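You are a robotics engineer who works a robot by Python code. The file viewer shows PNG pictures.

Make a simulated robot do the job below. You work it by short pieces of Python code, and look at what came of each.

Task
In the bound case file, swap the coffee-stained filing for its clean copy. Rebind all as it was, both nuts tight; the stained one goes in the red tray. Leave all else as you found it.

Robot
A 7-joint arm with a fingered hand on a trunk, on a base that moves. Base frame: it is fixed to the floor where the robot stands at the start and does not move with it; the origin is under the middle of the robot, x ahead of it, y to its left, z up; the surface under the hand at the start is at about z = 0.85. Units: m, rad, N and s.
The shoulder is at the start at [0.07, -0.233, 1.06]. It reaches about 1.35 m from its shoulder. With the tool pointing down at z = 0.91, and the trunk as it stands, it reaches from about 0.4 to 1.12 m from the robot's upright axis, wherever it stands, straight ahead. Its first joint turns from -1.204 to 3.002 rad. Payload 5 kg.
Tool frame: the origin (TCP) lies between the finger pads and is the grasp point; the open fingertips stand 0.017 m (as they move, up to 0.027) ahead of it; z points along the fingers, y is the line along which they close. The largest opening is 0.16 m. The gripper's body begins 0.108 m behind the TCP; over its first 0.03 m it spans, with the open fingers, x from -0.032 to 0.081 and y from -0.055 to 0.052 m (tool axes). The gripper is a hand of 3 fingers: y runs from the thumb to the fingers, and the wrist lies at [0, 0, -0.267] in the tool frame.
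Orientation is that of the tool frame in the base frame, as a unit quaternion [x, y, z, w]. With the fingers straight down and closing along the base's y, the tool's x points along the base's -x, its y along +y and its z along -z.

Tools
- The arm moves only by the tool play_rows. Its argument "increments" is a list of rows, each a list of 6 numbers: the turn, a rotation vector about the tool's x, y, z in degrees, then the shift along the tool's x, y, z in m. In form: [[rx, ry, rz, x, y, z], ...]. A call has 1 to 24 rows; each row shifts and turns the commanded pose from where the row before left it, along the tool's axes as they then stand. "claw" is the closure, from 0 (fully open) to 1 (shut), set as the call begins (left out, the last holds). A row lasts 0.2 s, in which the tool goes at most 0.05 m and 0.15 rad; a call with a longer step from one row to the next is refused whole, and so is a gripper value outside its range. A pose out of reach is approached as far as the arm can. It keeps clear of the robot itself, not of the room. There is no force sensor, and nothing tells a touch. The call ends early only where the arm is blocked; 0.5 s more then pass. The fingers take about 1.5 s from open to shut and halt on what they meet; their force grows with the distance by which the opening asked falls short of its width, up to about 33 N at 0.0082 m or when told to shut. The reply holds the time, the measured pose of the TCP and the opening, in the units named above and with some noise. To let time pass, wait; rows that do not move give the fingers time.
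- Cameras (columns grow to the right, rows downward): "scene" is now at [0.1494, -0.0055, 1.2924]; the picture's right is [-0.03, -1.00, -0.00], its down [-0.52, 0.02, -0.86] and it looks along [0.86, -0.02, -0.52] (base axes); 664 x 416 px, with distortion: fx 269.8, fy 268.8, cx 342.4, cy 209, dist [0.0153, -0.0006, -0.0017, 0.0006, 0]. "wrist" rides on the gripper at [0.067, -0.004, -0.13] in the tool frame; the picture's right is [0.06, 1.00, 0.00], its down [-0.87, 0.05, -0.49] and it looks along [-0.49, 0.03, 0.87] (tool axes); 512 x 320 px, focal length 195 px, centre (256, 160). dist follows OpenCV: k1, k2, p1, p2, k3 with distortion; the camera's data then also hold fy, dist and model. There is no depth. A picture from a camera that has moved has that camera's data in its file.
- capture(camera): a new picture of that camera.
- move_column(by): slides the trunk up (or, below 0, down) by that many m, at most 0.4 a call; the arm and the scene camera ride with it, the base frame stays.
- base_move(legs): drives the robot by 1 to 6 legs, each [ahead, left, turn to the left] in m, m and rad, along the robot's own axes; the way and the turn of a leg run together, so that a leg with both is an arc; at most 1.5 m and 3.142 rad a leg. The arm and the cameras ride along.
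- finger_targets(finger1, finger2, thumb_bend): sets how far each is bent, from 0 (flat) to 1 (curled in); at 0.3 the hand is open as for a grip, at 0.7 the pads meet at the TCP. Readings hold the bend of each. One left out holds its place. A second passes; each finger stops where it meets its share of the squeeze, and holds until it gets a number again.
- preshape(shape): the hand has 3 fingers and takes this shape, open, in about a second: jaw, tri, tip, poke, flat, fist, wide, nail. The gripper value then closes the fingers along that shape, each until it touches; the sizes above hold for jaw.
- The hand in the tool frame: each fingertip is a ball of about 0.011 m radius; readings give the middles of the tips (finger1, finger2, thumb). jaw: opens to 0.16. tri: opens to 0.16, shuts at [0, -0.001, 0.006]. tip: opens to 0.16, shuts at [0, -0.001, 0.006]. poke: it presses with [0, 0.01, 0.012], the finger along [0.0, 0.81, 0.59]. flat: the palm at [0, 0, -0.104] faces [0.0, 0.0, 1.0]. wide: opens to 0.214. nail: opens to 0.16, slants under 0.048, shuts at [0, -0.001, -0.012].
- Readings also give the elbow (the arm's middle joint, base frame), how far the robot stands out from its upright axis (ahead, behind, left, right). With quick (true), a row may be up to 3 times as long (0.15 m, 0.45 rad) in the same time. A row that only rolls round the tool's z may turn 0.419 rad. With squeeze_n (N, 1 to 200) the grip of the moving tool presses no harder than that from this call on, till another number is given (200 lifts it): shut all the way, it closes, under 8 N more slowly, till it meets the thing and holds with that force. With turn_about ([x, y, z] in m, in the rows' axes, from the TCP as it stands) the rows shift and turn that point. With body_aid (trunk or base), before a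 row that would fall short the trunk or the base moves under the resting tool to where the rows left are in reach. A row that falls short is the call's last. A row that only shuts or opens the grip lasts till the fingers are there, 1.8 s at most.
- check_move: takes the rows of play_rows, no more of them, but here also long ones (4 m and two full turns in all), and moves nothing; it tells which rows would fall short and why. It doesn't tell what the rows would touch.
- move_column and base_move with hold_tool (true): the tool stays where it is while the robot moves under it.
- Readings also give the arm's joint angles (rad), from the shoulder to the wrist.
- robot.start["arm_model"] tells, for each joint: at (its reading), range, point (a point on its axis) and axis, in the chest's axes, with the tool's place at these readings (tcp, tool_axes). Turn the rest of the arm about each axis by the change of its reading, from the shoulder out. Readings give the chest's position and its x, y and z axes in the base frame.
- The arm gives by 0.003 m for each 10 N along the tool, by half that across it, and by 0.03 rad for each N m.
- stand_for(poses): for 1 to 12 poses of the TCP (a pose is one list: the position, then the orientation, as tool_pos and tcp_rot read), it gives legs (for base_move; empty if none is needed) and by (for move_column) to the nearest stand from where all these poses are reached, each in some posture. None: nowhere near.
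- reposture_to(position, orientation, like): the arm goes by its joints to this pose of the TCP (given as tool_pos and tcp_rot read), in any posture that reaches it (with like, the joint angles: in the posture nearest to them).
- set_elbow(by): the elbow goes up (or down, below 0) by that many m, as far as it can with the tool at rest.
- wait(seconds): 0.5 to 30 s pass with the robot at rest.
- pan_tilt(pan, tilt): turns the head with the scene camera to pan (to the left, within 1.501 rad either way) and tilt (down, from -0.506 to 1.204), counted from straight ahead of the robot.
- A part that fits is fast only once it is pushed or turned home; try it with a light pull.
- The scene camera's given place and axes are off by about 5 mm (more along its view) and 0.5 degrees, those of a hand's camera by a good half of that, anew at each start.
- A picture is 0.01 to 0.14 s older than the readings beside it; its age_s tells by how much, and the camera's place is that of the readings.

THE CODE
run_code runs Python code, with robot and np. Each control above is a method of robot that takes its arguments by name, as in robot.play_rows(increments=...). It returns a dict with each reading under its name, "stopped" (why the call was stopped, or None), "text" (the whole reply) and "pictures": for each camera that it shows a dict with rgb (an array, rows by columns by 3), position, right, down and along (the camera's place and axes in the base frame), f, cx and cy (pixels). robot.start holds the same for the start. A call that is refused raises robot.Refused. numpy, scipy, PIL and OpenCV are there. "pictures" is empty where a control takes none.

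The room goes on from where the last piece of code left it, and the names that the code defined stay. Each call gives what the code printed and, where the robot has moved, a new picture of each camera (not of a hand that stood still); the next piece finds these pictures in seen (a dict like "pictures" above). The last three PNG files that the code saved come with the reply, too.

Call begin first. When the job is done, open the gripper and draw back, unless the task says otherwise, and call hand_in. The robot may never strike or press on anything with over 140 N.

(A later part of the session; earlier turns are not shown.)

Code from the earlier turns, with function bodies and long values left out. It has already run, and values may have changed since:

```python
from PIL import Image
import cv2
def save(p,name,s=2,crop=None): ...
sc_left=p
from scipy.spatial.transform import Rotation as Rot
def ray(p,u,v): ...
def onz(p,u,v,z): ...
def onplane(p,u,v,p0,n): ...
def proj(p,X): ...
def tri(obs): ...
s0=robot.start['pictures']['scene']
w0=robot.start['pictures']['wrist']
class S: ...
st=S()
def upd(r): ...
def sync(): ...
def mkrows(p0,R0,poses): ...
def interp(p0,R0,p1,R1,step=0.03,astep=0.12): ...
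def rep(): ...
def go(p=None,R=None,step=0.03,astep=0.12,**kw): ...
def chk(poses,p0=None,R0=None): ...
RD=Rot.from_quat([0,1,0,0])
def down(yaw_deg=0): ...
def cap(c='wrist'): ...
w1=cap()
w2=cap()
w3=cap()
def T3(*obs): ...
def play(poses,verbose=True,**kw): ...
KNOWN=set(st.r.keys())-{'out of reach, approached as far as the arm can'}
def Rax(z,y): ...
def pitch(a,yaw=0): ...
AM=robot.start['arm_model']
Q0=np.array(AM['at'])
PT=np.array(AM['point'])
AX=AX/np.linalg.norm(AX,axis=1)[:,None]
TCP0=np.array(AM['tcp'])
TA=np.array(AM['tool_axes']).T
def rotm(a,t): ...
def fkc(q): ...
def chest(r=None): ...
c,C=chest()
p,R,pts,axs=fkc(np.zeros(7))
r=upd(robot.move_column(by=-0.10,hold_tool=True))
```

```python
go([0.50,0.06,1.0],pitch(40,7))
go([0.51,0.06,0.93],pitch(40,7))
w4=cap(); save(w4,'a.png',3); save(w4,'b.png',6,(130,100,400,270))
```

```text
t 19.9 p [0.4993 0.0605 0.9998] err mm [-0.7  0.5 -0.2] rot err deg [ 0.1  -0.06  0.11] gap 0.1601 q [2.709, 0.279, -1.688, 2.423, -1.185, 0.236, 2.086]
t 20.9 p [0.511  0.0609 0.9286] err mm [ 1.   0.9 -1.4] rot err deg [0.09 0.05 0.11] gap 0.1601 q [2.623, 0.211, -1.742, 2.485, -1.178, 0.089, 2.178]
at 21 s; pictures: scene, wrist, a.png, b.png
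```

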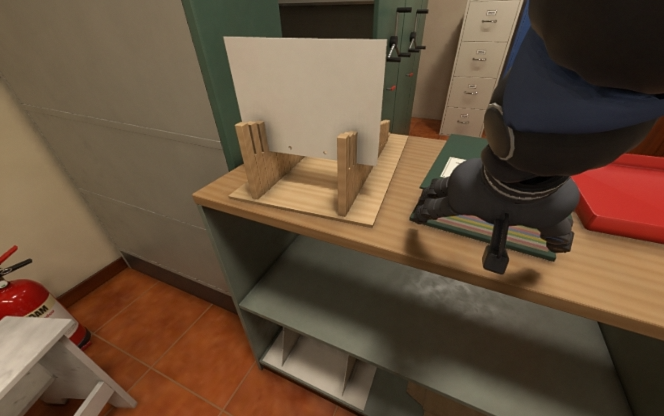

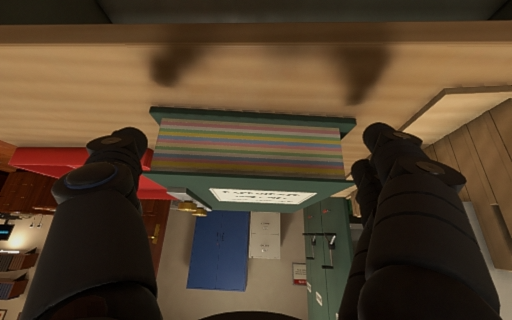

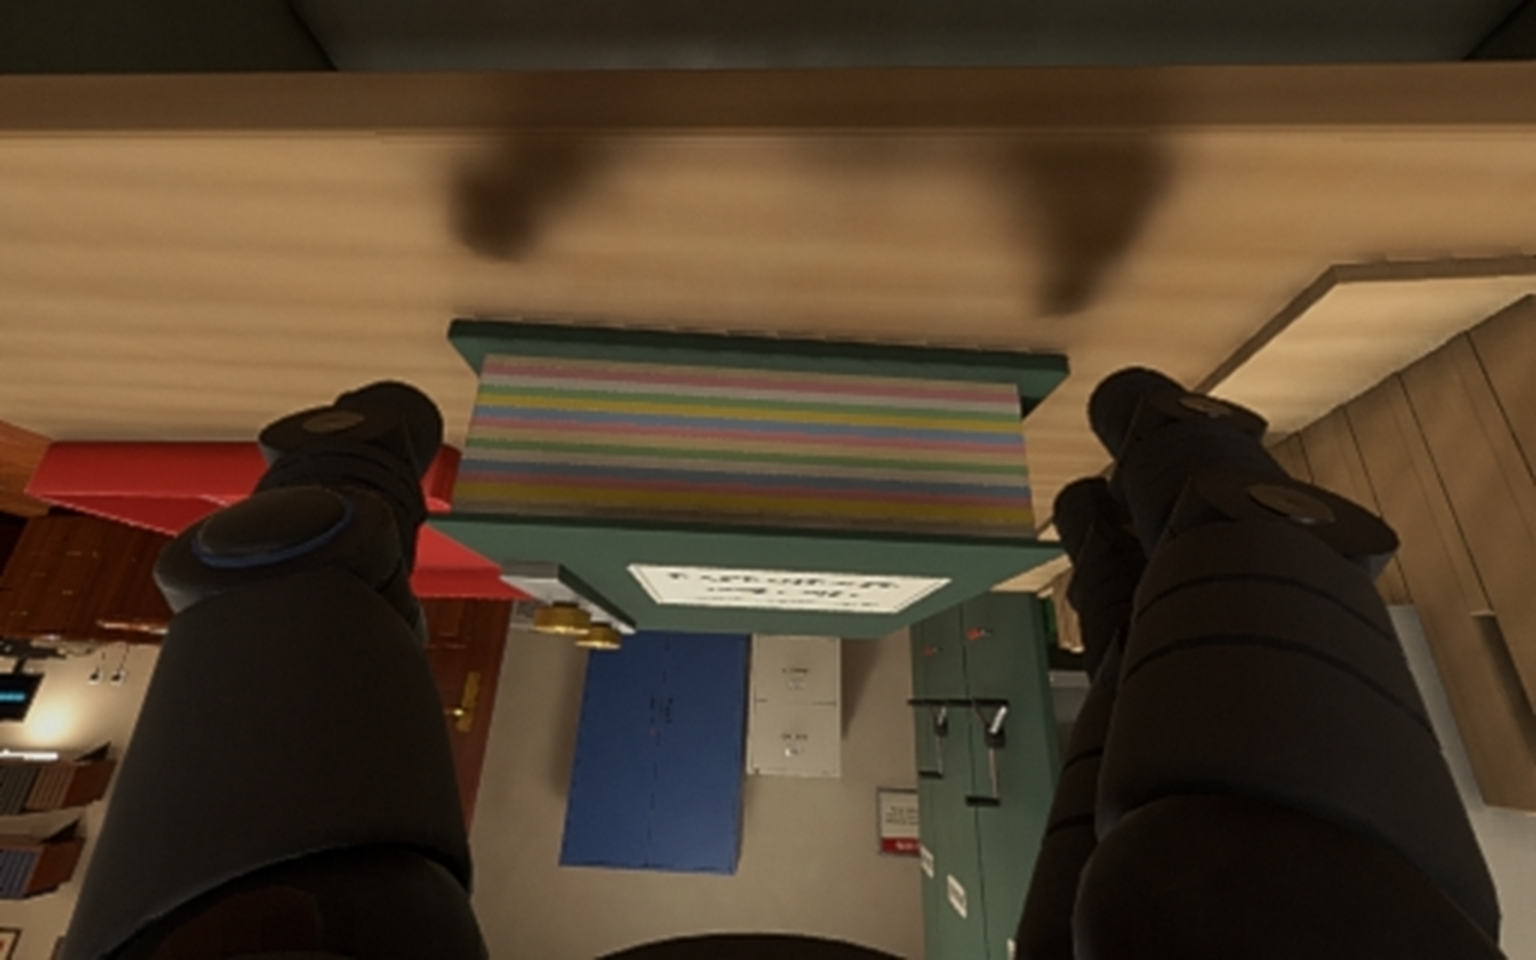

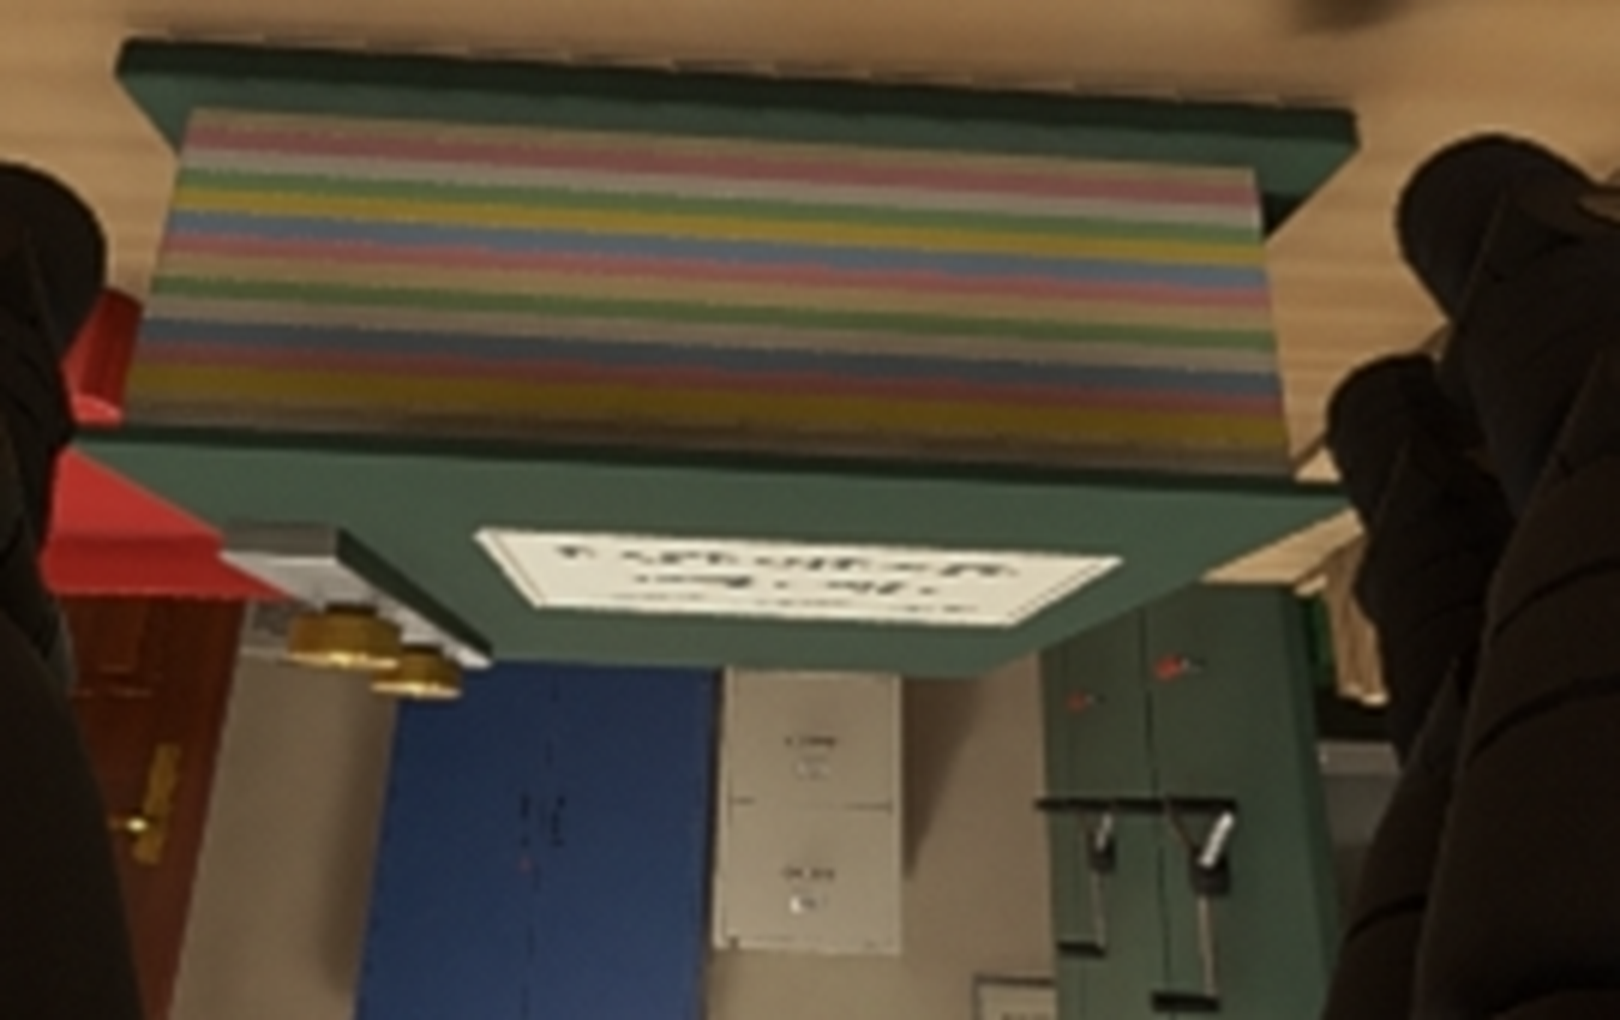

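```python
def capn(c='wrist',n=5):
    ps=[cap(c) for i in range(n)]
    p=dict(ps[-1]); p['rgb']=np.clip(np.mean([q['rgb'].astype(float) for q in ps],0)+.5,0,255).astype(np.uint8)
    p['f32']=np.mean([q['rgb'].astype(np.float32) for q in ps],0)
    p['position']=np.mean([q['position'] for q in ps],0)
    for k in('right','down','along'):
        v=np.mean([q[k] for q in ps],0);p[k]=v/np.linalg.norm(v)
    return p
def rect(p,o,ex,ey,xr,yr,res=0.0002,gain=1.0,gamma=1.0):
    xs=np.arange(xr[0],xr[1],res*np.sign(xr[1]-xr[0]));ys=np.arange(yr[0],yr[1],res*np.sign(yr[1]-yr[0]))
    X=np.array(o)+xs[None,:,None]*np.array(ex)+ys[:,None,None]*np.array(ey)
    c=X-np.array(p['position'])
    z=c@np.array(p['along']);x=c@np.array(p['right'])/z;y=c@np.array(p['down'])/z
    if p.get('dist') is not None:
        k1,k2,p1,p2,k3=p['dist'];r2=x*x+y*y;f=1+k1*r2+k2*r2*r2
        x,y=x*f+2*p1*x*y+p2*(r2+2*x*x),y*f+p1*(r2+2*y*y)+2*p2*x*y
    u=p['cx']+p['f']*x;v=p['cy']+p.get('fy',p['f'])*y
    src=p.get('f32',p['rgb'].astype(np.float32))
    im=cv2.remap(src,u.astype(np.float32),v.astype(np.float32),cv2.INTER_CUBIC)
    return (np.clip(np.clip(im,0,255)/255*gain,0,1)**gamma*255).astype(np.uint8)
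w4=capn()
def T6(u,v): return (130+u/6,100+v/6)
print('back nr top',tri([(w4,*T6(115,73)),(w2,591/3,300/3)]))
print('back nl top',tri([(w4,*T6(1360,145)),(w2,960/3,276/3)]))
print('cov nr top',tri([(w4,*T6(70,445)),(w2,568/3,333/3),(w3,325/3,216/3)]))
print('label',tri([(w4,*T6(474,529)),(w2,689/3,421/3),(w1,689/3,96/3)]),tri([(w4,*T6(1126,558)),(w2,931/3,407/3),(w1,1002/3,74/3)]))
print('strip near top',tri([(w4,*T6(335,555)),(w2,640/3,430/3),(w1,626/3,101/3)]),tri([(w4,*T6(222,552)),(w2,597/3,432/3),(w1,570/3,104/3)]))
print('nut top',tri([(w4,*T6(345,657)),(w2,631/3,532/3),(w1,616/3,251/3)]),tri([(w4,*T6(417,690)),(w2,651/3,631/3),(w1,643/3,408/3)]))
th=np.radians(7.1);ex=np.array([np.cos(th),np.sin(th),0]);ey=np.array([-np.sin(th),np.cos(th),0]);ez=np.array([0,0,1.])
im=rect(w4,[0.582,0.07,0],ey,ez,(0.14,-0.14),(0.97,0.84),gain=1.8,gamma=0.7);Image.fromarray(im).save('a.png')
```

```text
back nr top (array([ 0.5831, -0.0511,  0.8629]), [0.001, 0.001])
back nl top (array([0.5541, 0.186 , 0.8625]), [0.0002, 0.0002])
cov nr top (array([ 0.5864, -0.0438,  0.9334]), [0.0016, 0.0011, 0.0023])
label (array([0.6327, 0.0209, 0.9346]), [0.0006, 0.0009, 0.0004]) (array([0.6153, 0.1613, 0.9342]), [0.0002, 0.0009, 0.0009])
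strip near top (array([ 0.6368, -0.0069,  0.9414]), [0.0013, 0.0012, 0.0006]) (array([ 0.6395, -0.0313,  0.942 ]), [0.0004, 0.0007, 0.0004])
nut top (array([ 0.6981, -0.0119,  0.9566]), [0.0011, 0.0011, 0.0007]) (array([ 0.7769, -0.0019,  0.9583]), [0.0006, 0.0009, 0.0007])
at 21 s; pictures: a.png
```

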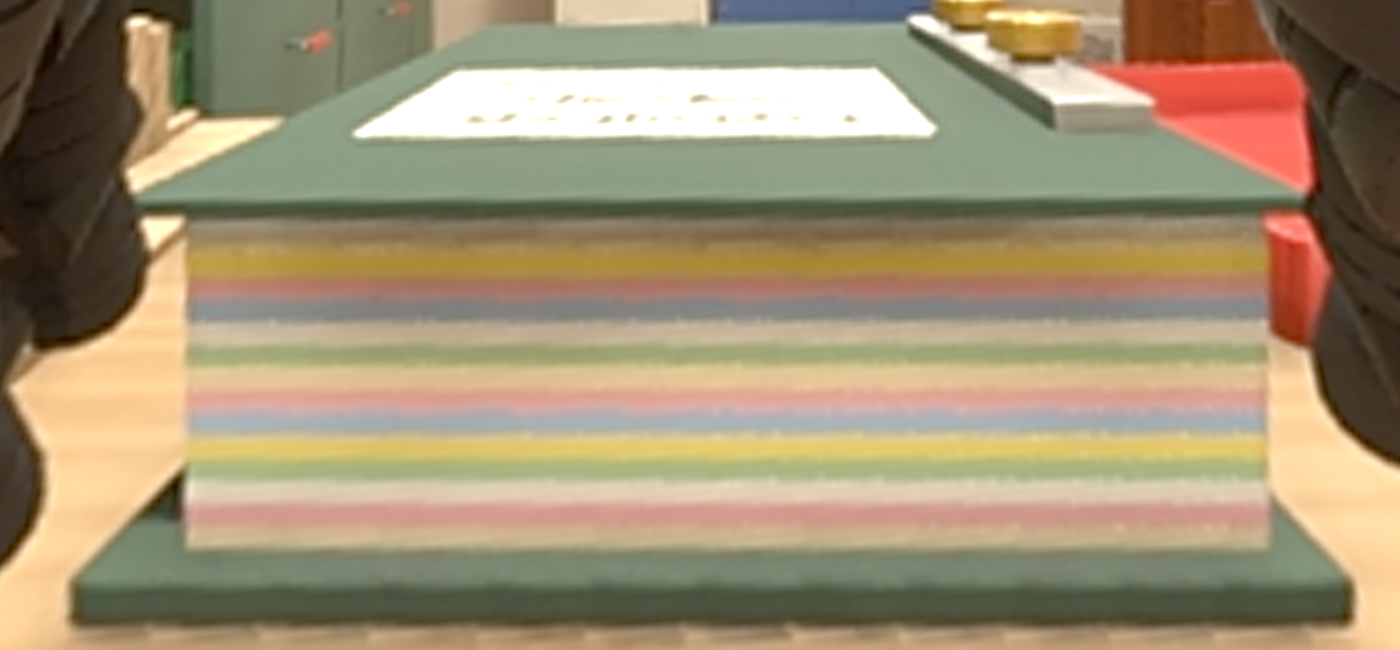

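```python
go([0.50,0.06,1.02],pitch(40,7))
go([0.60,0.05,1.10],down(0))
r=upd(robot.move_column(by=0.4,hold_tool=True));print(r['text']);sync()
chk([([0.76,0.12,1.10],down(-40)),([0.76,0.20,1.08],down(-83)),([0.76,0.24,1.04],pitch(30,-83))])
```

```text
t 22.1 p [0.499  0.0623 1.0203] err mm [-1.   2.3  0.3] rot err deg [-0.01  0.04  0.07] gap 0.1601 q [2.726, 0.298, -1.679, 2.395, -1.192, 0.278, 2.046]
t 24.1 p [0.6009 0.0514 1.1008] err mm [0.9 1.4 0.8] rot err deg [-0.   -0.   -0.11] gap 0.1601 q [2.679, 0.211, -2.004, 1.73, -1.264, 1.033, 1.438]
t: 30.6
tool_pos: [0.5989, 0.0526, 1.0981]
tcp_rot: [0.001, 1.0, 0.0, -0.001]
finger_gap: 0.1601
shape: jaw
bend: [0.3, 0.3, 0.3]
fingertips: [[0.0155, 0.09, 0.0054], [-0.0154, 0.0901, 0.0059], [0.0001, -0.0925, 0.0047]]
joint angles: [2.192, 0.216, -2.075, 2.086, -0.977, 0.361, 1.824]
elbow: [0.535, -0.3235, 1.6695]
trunk travel left (down, up): [-0.75, 0.19]
robot x, y, heading: [0.0003, 0.001, -0.003]
stands out: [0.656, 0.28, 0.28, 0.417]
chest position: [0.0047, -0.0024, 1.3586]
chest axes: [[1.0, 0.0, -0.0043], [0.0, 1.0, 0.002], [0.0043, -0.002, 1.0]]
head pan, tilt: [0.6, 0.6]
would fall short: row 3 (row 3: joint 2, 5 at its end (1 is at the shoulder); short by 0.012 m and 0.105 rad; no clear posture reaches the last pose from here; it does with the base 0.071 m ahead and 0.071 to the left; it does with the tool turned by [0.262, 0.035, 0.0] rad about the base axes; with body_aid the robot looks for a place from which the rows are in reach)
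fingertips at the last pose, as now bent (base frame): [[0.849, 0.26, 1.029], [0.852, 0.234, 1.044], [0.67, 0.225, 1.038]]
at 31 s; pictures: scene, wrist
```

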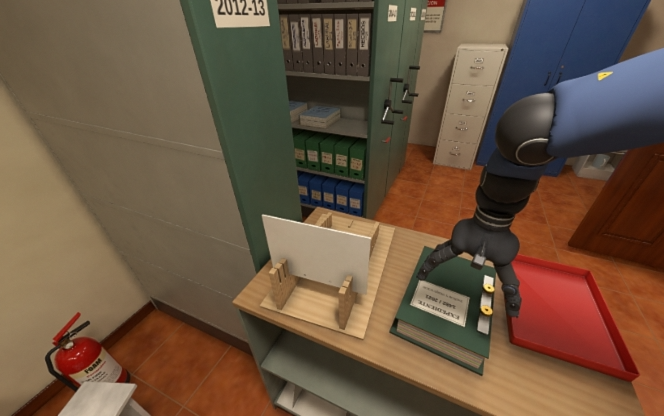

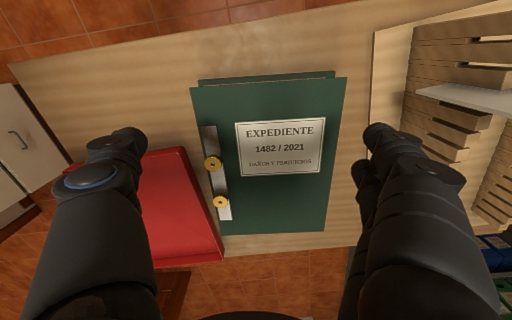

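```python
sc2=capn('scene',3)
chk([([0.76,0.12,1.10],down(-40)),([0.76,0.20,1.08],down(-83)),([0.76,0.24,1.04],pitch(15,-83))])
go([0.76,0.12,1.10],down(-40));go([0.76,0.20,1.08],down(-83));go([0.76,0.24,1.04],pitch(15,-83))
w5=capn(); save(w5,'a.png',3)
save(sc2,'b.png',5,(230,180,530,400))
```

```text
every row is in reach
fingertips at the last pose, as now bent (base frame): [[0.848, 0.263, 1.032], [0.852, 0.234, 1.04], [0.669, 0.226, 1.037]]
t 32.3 p [0.7609 0.1191 1.1026] err mm [ 0.9 -0.9  2.6] rot err deg [0.08 0.22 0.12] gap 0.1601 q [2.079, 0.079, -2.087, 1.621, -1.077, 0.483, 2.229]
t 34.9 p [0.7606 0.1993 1.0825] err mm [ 0.6 -0.7  2.5] rot err deg [-0.41  0.06 -0.03] gap 0.1601 q [1.969, -0.028, -1.97, 1.482, -1.203, 0.428, 2.957]
t 36.1 p [0.762  0.2395 1.0413] err mm [ 2.  -0.5  1.3] rot err deg [-0.07  0.01 -0.05] gap 0.1601 q [1.951, -0.298, -2.096, 1.244, -1.36, 0.489, 2.889]
at 36 s; pictures: scene, wrist, a.png, b.png
```

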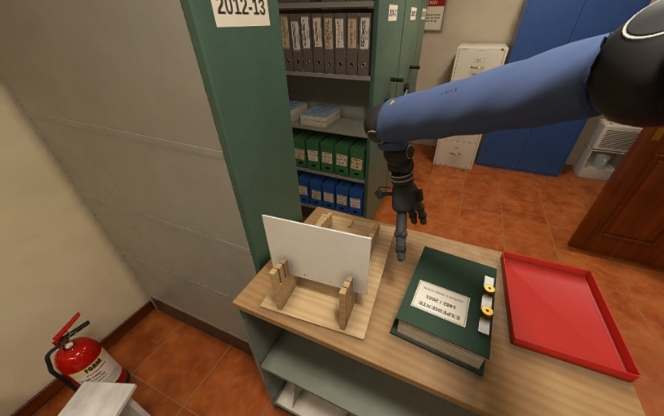

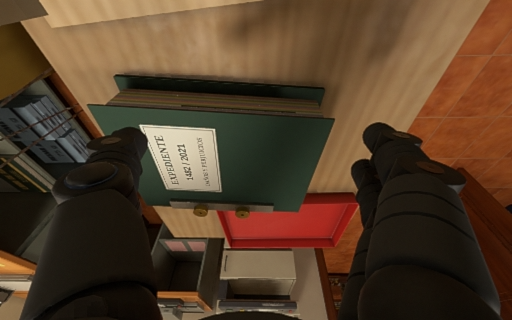

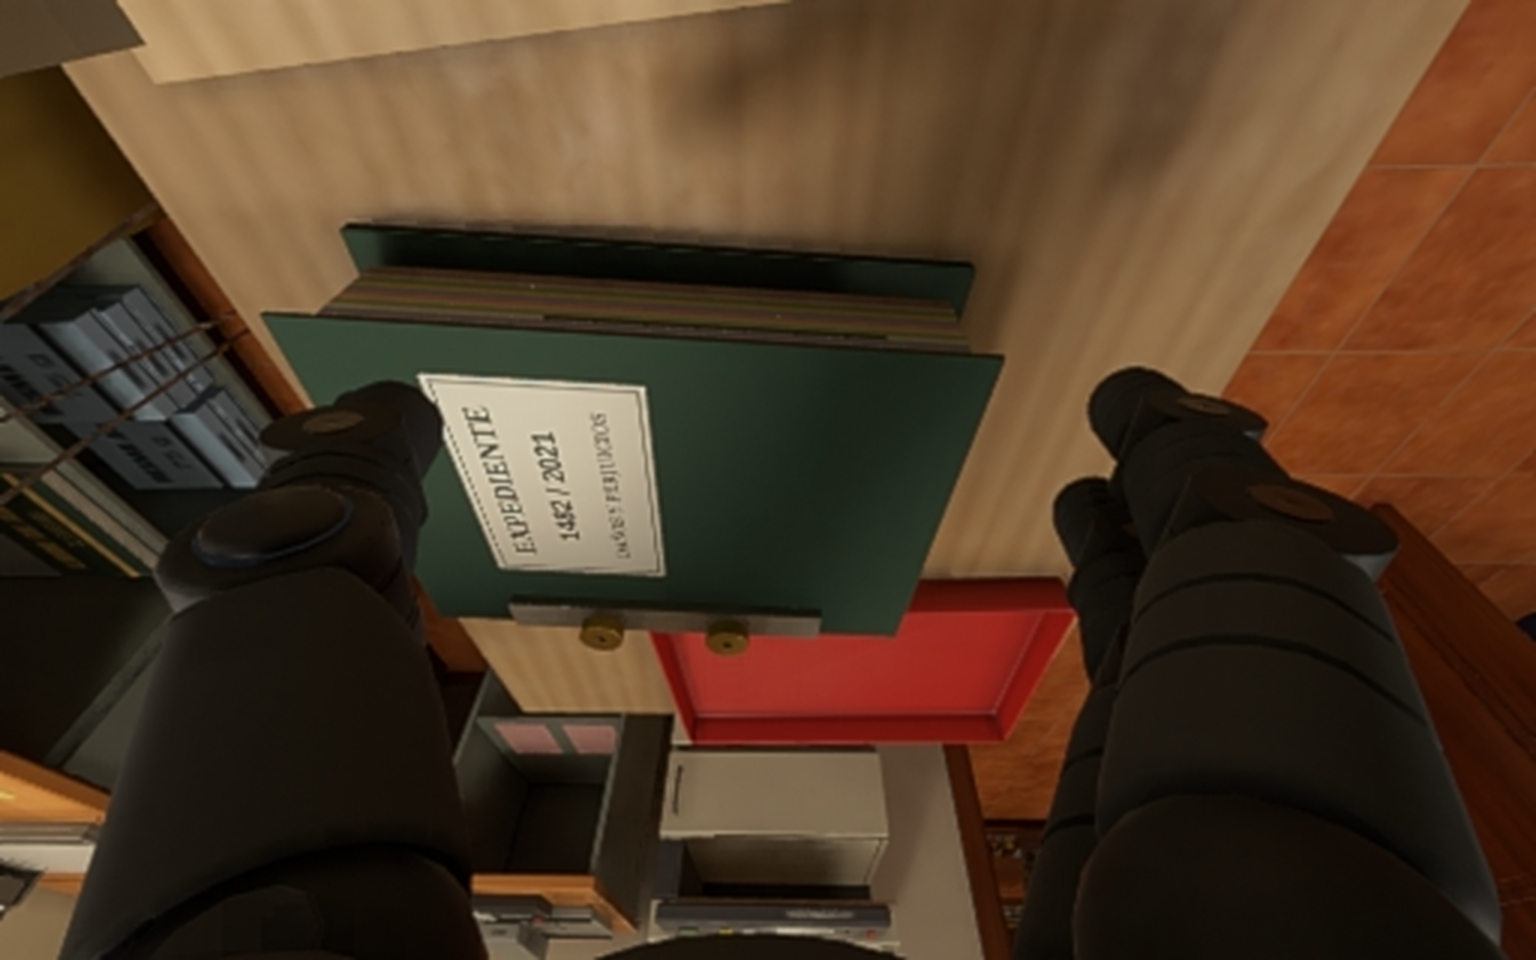

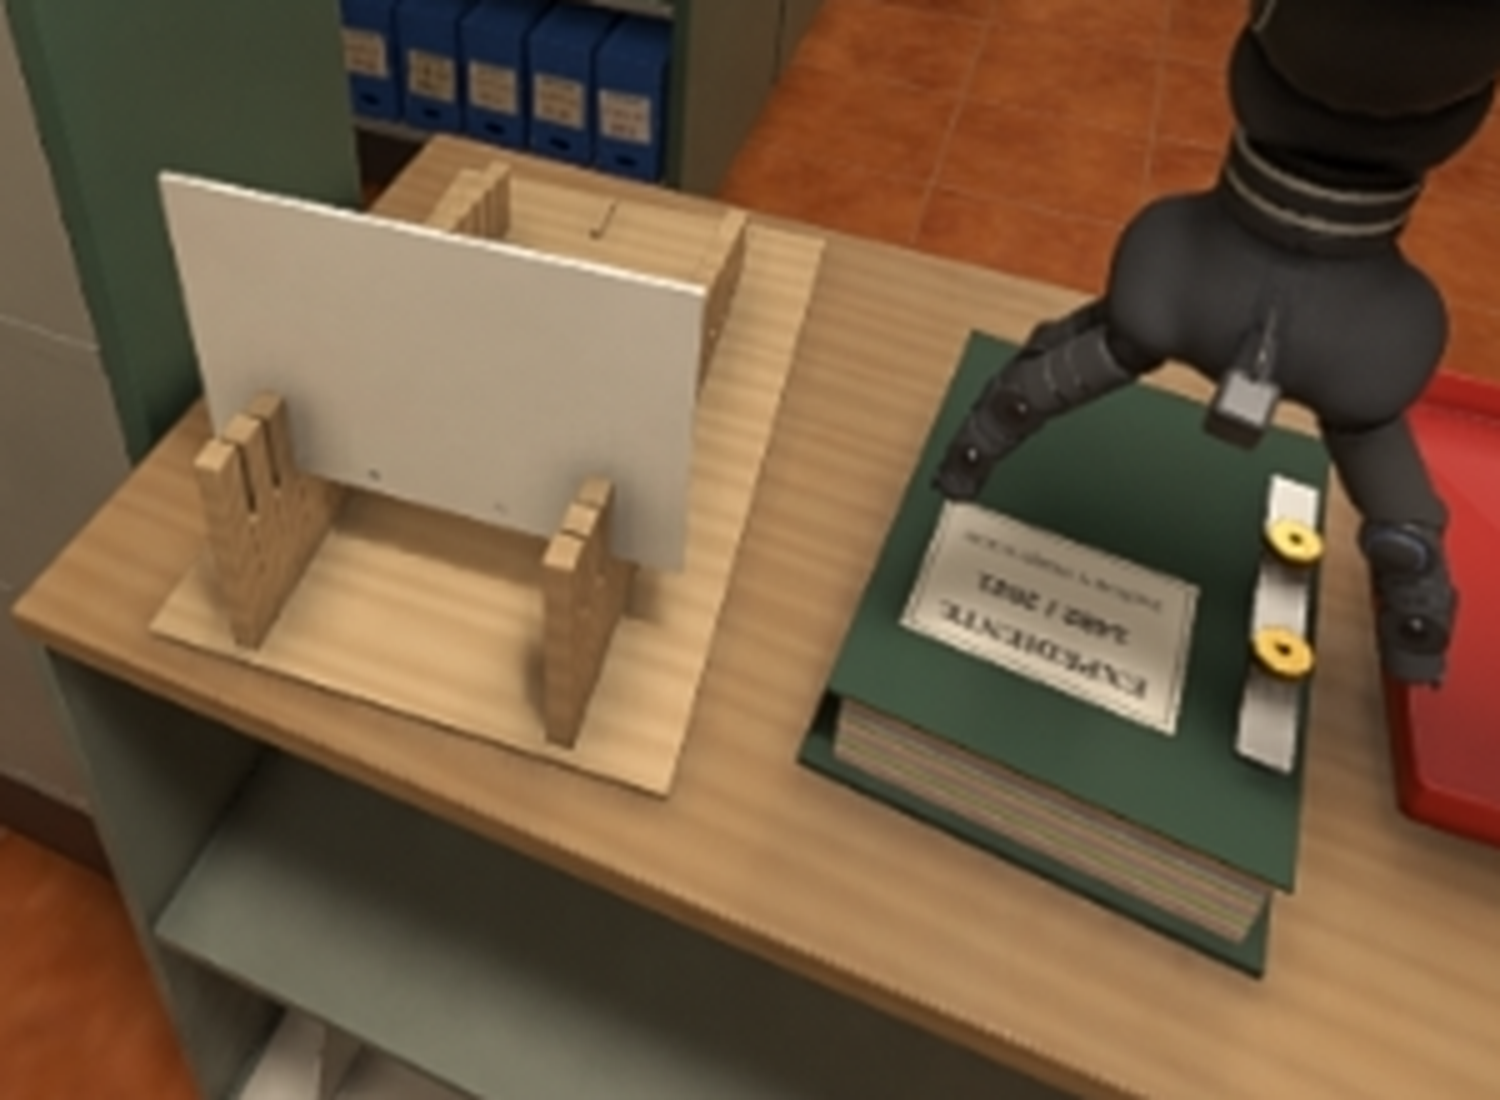

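```python
print('cov nl',T3((w5,262,312),(w2,983,307),(w3,613,195)))
print('cov fl',T3((w5,1003,355),(w2,937,705),(w3,670,535),(w1,989,540)))
print('cov fr',T3((w5,896,635),(w3,455,546),(w1,650,556),(w0,247*3,184*3)))
print('back nl',T3((w5,341,231),(w2,960,276),(w4,(130+1360/6)*3,(100+145/6)*3)))
# stack near corners on near face
print('stack near-left bottom',tri([(w5,371/3,267/3),(w4,*T6(1255,170))]))
O=np.array([0.737,-0.0069,0.]) # midpoint of posts
def F(a,b,z): return O+a*ex+b*ey+z*ez
def toF(X): X=np.array(X)-O; return np.array([X@ex,X@ey,X[2]])
for X in ([0.5586, 0.1796, 0.9312],[0.8664, 0.2174, 0.9348],[0.5864,-0.0438,0.9334],[0.5831,-0.0511,0.8629],[0.5541, 0.186 , 0.8625]): print(toF(X))
im=rect(w5,F(0,0.198,0),ex,ez,(0.17,-0.17),(0.96,0.84),gain=3,gamma=0.8);Image.fromarray(im).save('a.png')
```

```text
cov nl (array([0.5583, 0.1797, 0.9323]), [0.0004, 0.0005, 0.0007])
cov fl (array([0.8674, 0.2181, 0.9333]), [0.0011, 0.0007, 0.0011, 0.0008])
cov fr (array([ 0.8968, -0.0067,  0.9311]), [0.0018, 0.0021, 0.001, 0.0013])
back nl (array([0.5544, 0.1858, 0.8624]), [0.0008, 0.0007, 0.0002])
stack near-left bottom (array([0.5653, 0.1697, 0.8641]), [0.0004, 0.0004])
[-0.154   0.2071  0.9312]
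[0.1561 0.2066 0.9348]
[-0.154  -0.018   0.9334]
[-0.1582 -0.0248  0.8629]
[-0.1577  0.214   0.8625]
at 36 s; pictures: a.png
```

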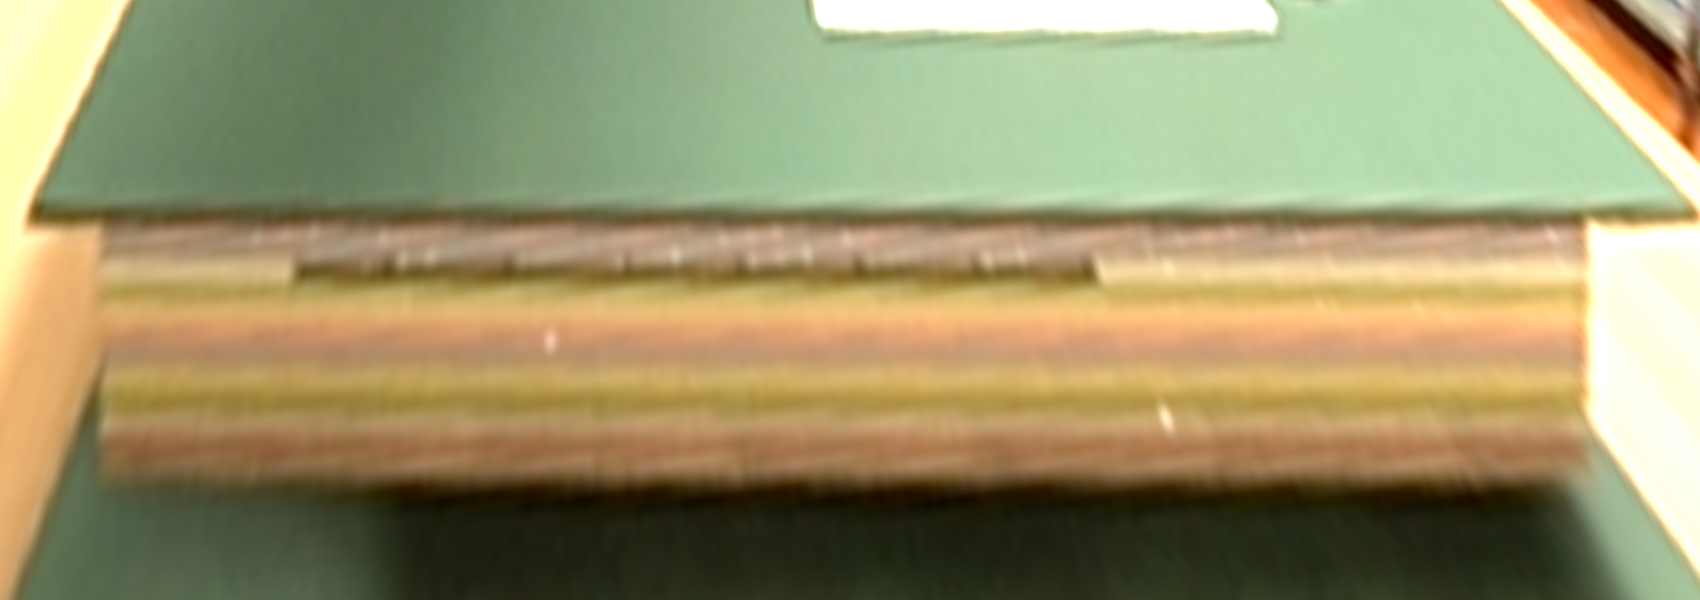

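```python
go([0.78,0.18,1.12],down(-83))
go([0.80,0.18,1.14],down(10))
chk([([0.86,0.40,1.12],down(16))])
go([0.86,0.40,1.12],down(16))
w6=capn(); save(w6,'a.png',3)
```

```text
t 38.1 p [0.7803 0.1766 1.123 ] err mm [ 0.3 -3.4  3. ] rot err deg [-0.24 -0.1   0.22] gap 0.1601 q [2.011, 0.002, -1.967, 1.459, -1.232, 0.475, 2.896]
t 41.2 p [0.7995 0.177  1.1416] err mm [-0.5 -3.   1.6] rot err deg [-0.22 -0.13  0.21] gap 0.1601 q [2.182, -0.084, -2.227, 1.456, -0.925, 0.674, 1.379]
would fall short: row 1 (row 1: joint 2, 5 at its end (1 is at the shoulder); short by 0.054 m and 0.017 rad; no clear posture reaches the last pose from here; it does with the base 0.1 m ahead and 0.0 to the left; it does with the tool turned by [0.244, 0.07, 0.0] rad about the base axes; with body_aid the robot looks for a place from which the rows are in reach)
fingertips at the last pose, as now bent (base frame): [[0.821, 0.481, 1.115], [0.85, 0.49, 1.115], [0.886, 0.311, 1.116]]
NOTE {'out of reach, approached as far as the arm can': 'row 7 (row 7: joint 2, 5 at its end (1 is at the shoulder); short by 0.025 m and 0.017 rad)'}
STOPPED None
t 44.2 p [0.845  0.3486 1.1256] err mm [-15.  -51.4   5.6] rot err deg [-0.    0.   -1.41] gap 0.1601 q [1.887, -0.401, -1.955, 0.733, -1.447, 0.565, 0.859]
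Traceback (most recent call last):
  File "code14", line 5, in <module>
    go([0.86,0.40,1.12],down(16))
    ~~^^^^^^^^^^^^^^^^^^^^^^^^^^^
  File "code4", line 33, in go
    return play(interp(st.cp,st.cR,p,R,step,astep),**kw)
  File "code7", line 11, in play
    print('STOPPED',r['stopped']); rep(); sync(); raise RuntimeError('move incomplete')
                                                  ^^^^^^^^^^^^^^^^^^^^^^^^^^^^^^^^^^^^^
RuntimeError: move incomplete
at 44 s; pictures: scene, wrist
```

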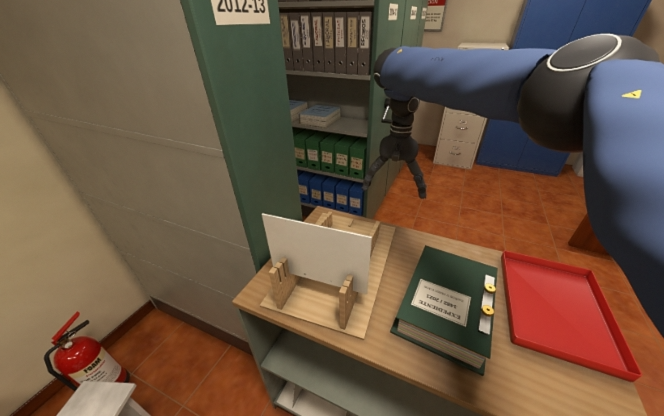

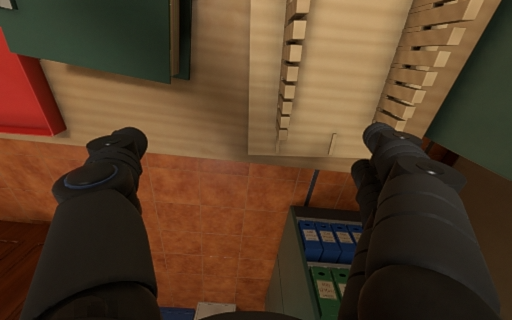

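```python
def reach(poses):
    r=robot.check_move(increments=mkrows(st.cp,st.cR,[(np.array(p,float),R) for p,R in poses]))
    return 'every row is in reach' in r['text'], r['text']
def go(p=None,R=None,step=0.03,astep=0.12,check=True,**kw):
    p=st.cp if p is None else np.array(p,float); R=st.cR if R is None else R
    if check and (np.linalg.norm(p-st.cp)>0.03 or (st.cR.inv()*R).magnitude()>0.1):
        ok,t=reach([(p,R)])
        if not ok: raise RuntimeError('unreachable '+t)
    return play(interp(st.cp,st.cR,p,R,step,astep),**kw)
w6=capn(); save(w6,'a.png',6,(230,0,480,190))
go([0.80,0.30,1.14],down(16))
go(None,down(100));go(None,down(180))
w7=capn(); save(w7,'b.png',3)
```

```text
t 46.0 p [0.8    0.2998 1.1395] err mm [ 0.  -0.2 -0.5] rot err deg [ 0.36 -0.07 -0.13] gap 0.1601 q [2.004, -0.229, -1.97, 1.147, -1.279, 0.579, 1.1]
t 48.9 p [0.8015 0.2976 1.1393] err mm [ 1.5 -2.4 -0.7] rot err deg [0.16 0.01 0.23] gap 0.1601 q [2.11, -0.265, -2.154, 1.203, -1.047, 0.733, -0.237]
t 51.7 p [0.8    0.2995 1.1394] err mm [ 0.  -0.5 -0.6] rot err deg [ 0.23 -0.11  0.23] gap 0.1601 q [2.131, -0.272, -2.187, 1.216, -0.995, 0.756, -1.597]
at 52 s; pictures: scene, wrist, a.png, b.png
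```

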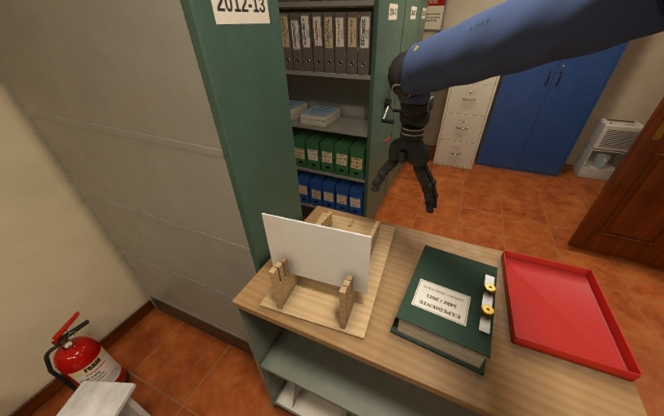

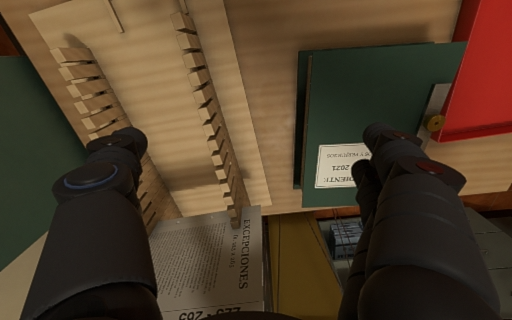

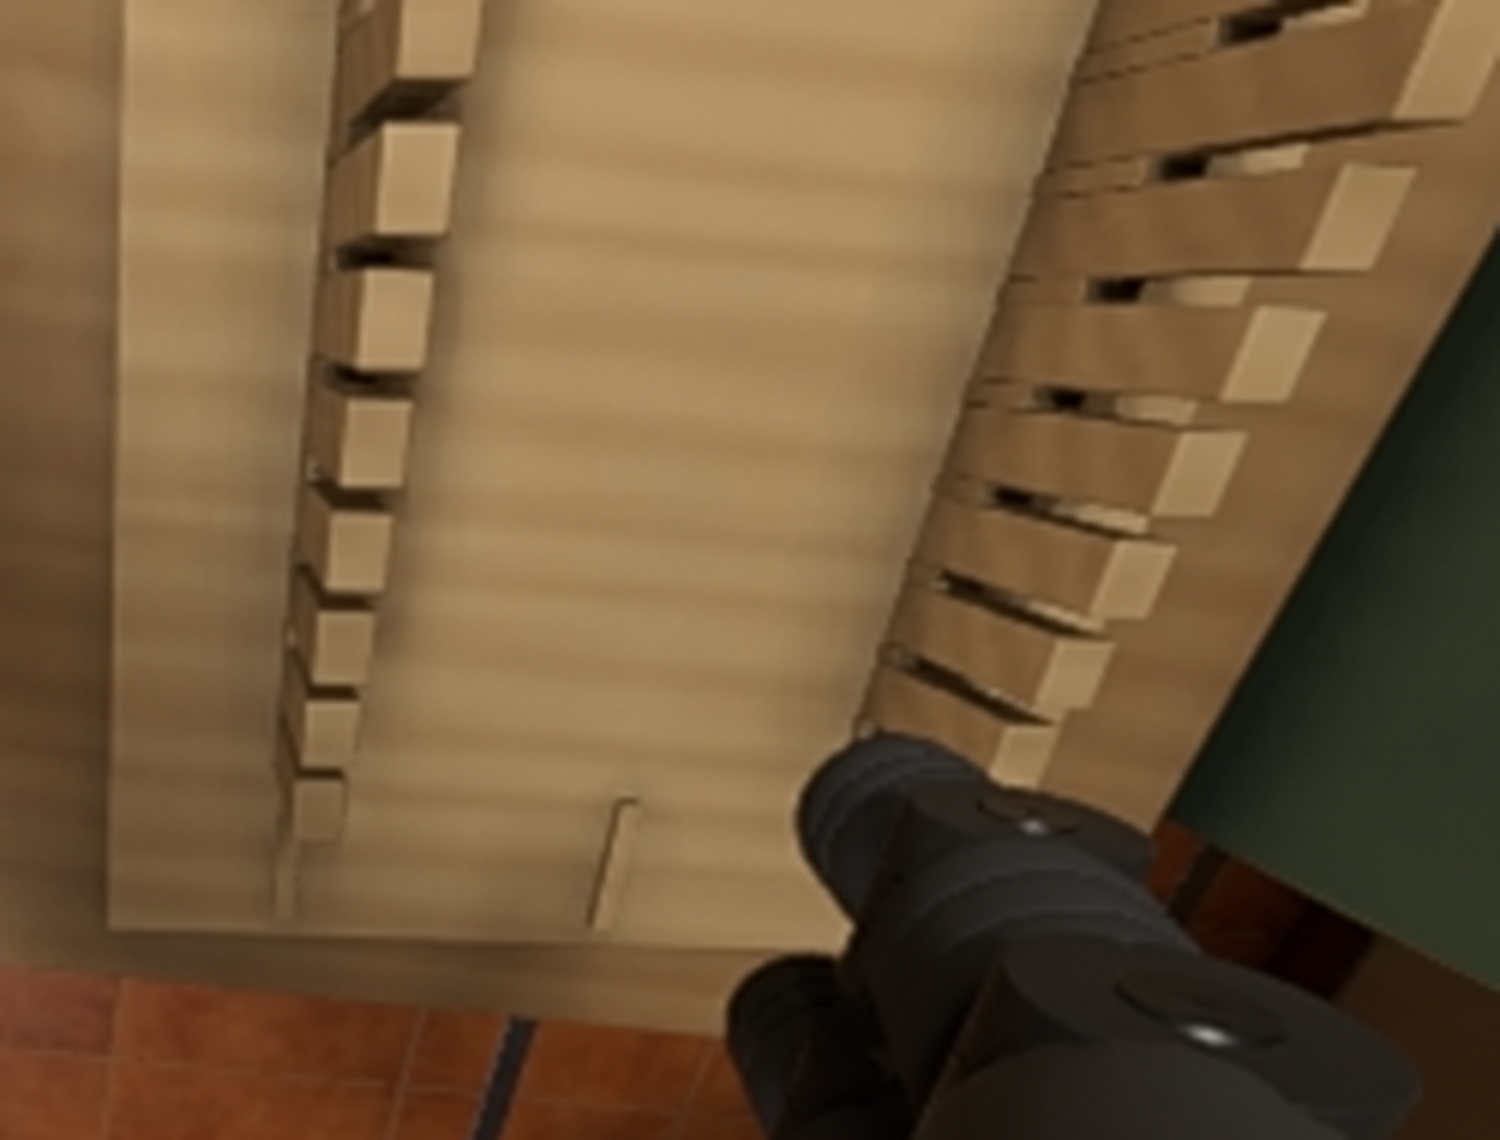

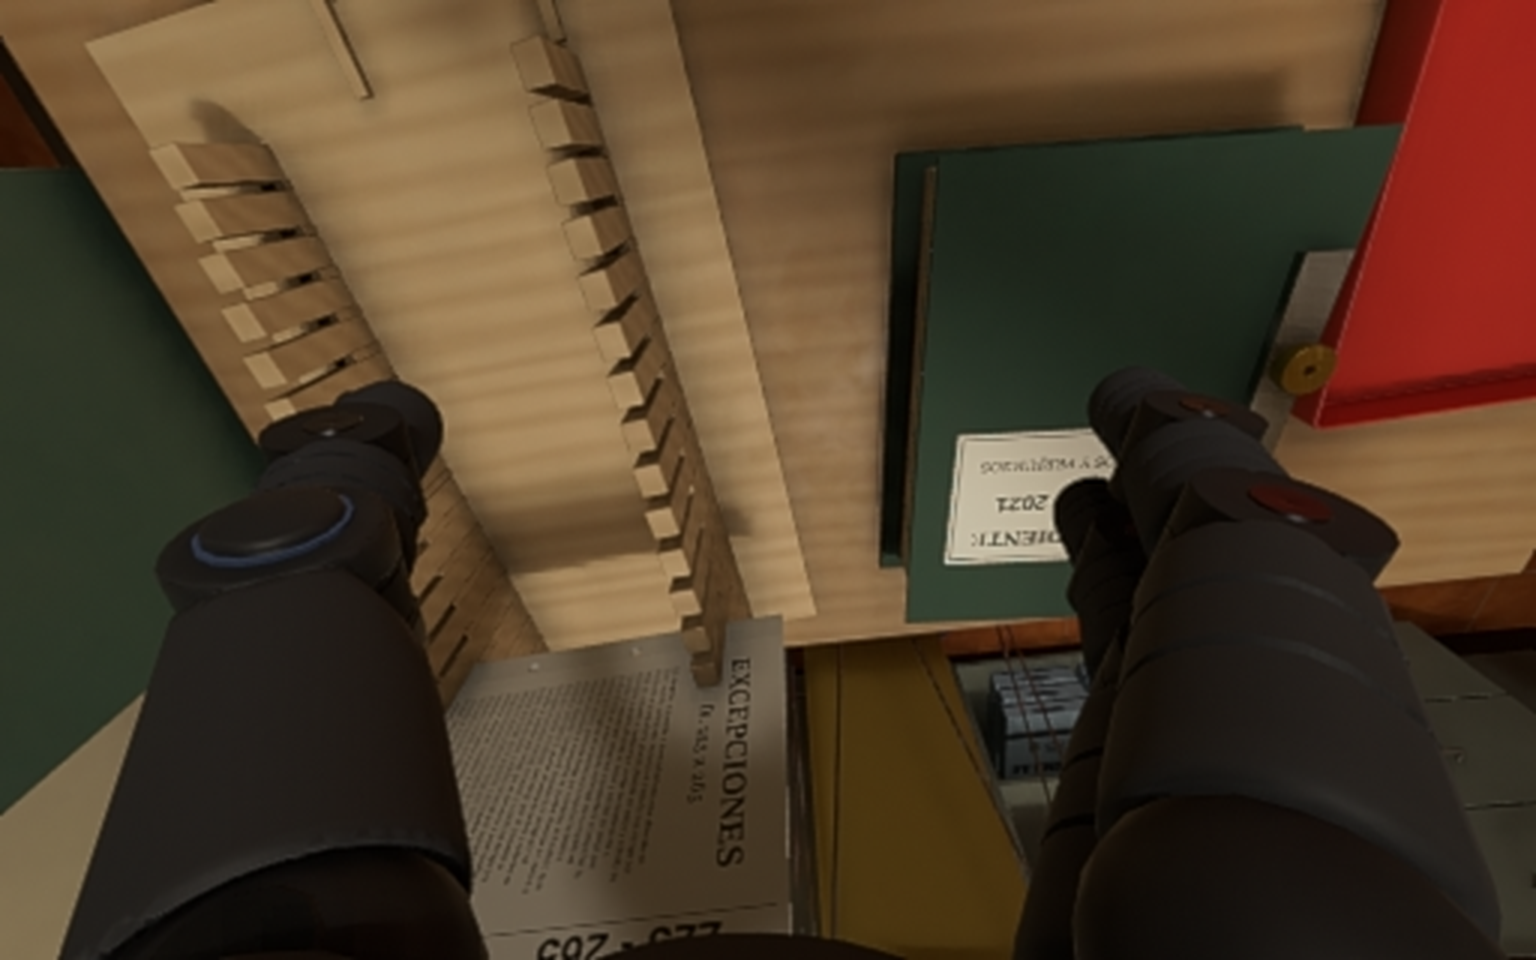

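```python
go([0.75,0.05,1.20],down(100));
r=upd(robot.pan_tilt(pan=0.05,tilt=0.6))
def hand(r): print(r['shape'],r['finger_gap'],r['bend'],r['fingertips'])
go(None,down(7))
ims=[]
def snap():
    p=cap('scene');u,v=proj(p,st.p+[0,0,0.05])[0].astype(int);ims.append(cv2.resize(p['rgb'][max(v-60,0):v+60,u-80:u+80],None,fx=3,fy=3,interpolation=cv2.INTER_CUBIC))
hand(upd(robot.preshape(shape='wide')));snap()
for b in (0.2,0.1,0.0):
    hand(upd(robot.finger_targets(finger1=b,finger2=b,thumb_bend=b)));snap()
hand(upd(robot.preshape(shape='nail')));snap()
hand(upd(robot.play_rows(increments=[[0]*6],claw=0.9)));snap()
Image.fromarray(np.vstack([np.hstack(ims[:3]),np.hstack(ims[3:])])).save('a.png')
```

```text
t 54.7 p [0.7501 0.0467 1.1992] err mm [ 0.1 -3.3 -0.8] rot err deg [ 0.09 -0.07  0.3 ] gap 0.1601 q [2.164, 0.227, -1.991, 1.698, -1.225, 0.531, -0.305]
t 59.8 p [0.7512 0.0476 1.1993] err mm [ 1.2 -2.4 -0.7] rot err deg [ 0.36 -0.21 -0.  ] gap 0.1601 q [2.155, 0.232, -1.979, 1.696, -1.236, 0.525, 1.316]
wide 0.2138 [0.08, 0.08, 0.0] [[0.0142, 0.1179, -0.0106], [-0.015, 0.1187, -0.0105], [0.0002, -0.1191, -0.0153]]
fingers 0.1932 [0.2, 0.2, 0.19] [[0.0147, 0.1041, -0.0003], [-0.0144, 0.1039, 0.0001], [-0.0006, -0.1043, -0.0015]]
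fingers 0.2102 [0.1, 0.1, 0.09] [[0.0149, 0.1146, -0.0069], [-0.0152, 0.1144, -0.0064], [0.0002, -0.1091, -0.0056]]
fingers 0.2258 [0.0, 0.0, 0.0] [[0.0159, 0.1263, -0.0166], [-0.0144, 0.1259, -0.0158], [0.0002, -0.1144, -0.0098]]
nail 0.1597 [0.29, 0.29, 0.2] [[0.0154, 0.092, 0.0062], [-0.0154, 0.0921, 0.0061], [-0.0007, -0.0927, 0.0045]]
nail 0.0156 [0.72, 0.72, 0.57] [[0.0154, 0.016, -0.0132], [-0.014, 0.0157, -0.0129], [0.0002, -0.0187, -0.0141]]
at 68 s; pictures: scene, wrist, a.png
```

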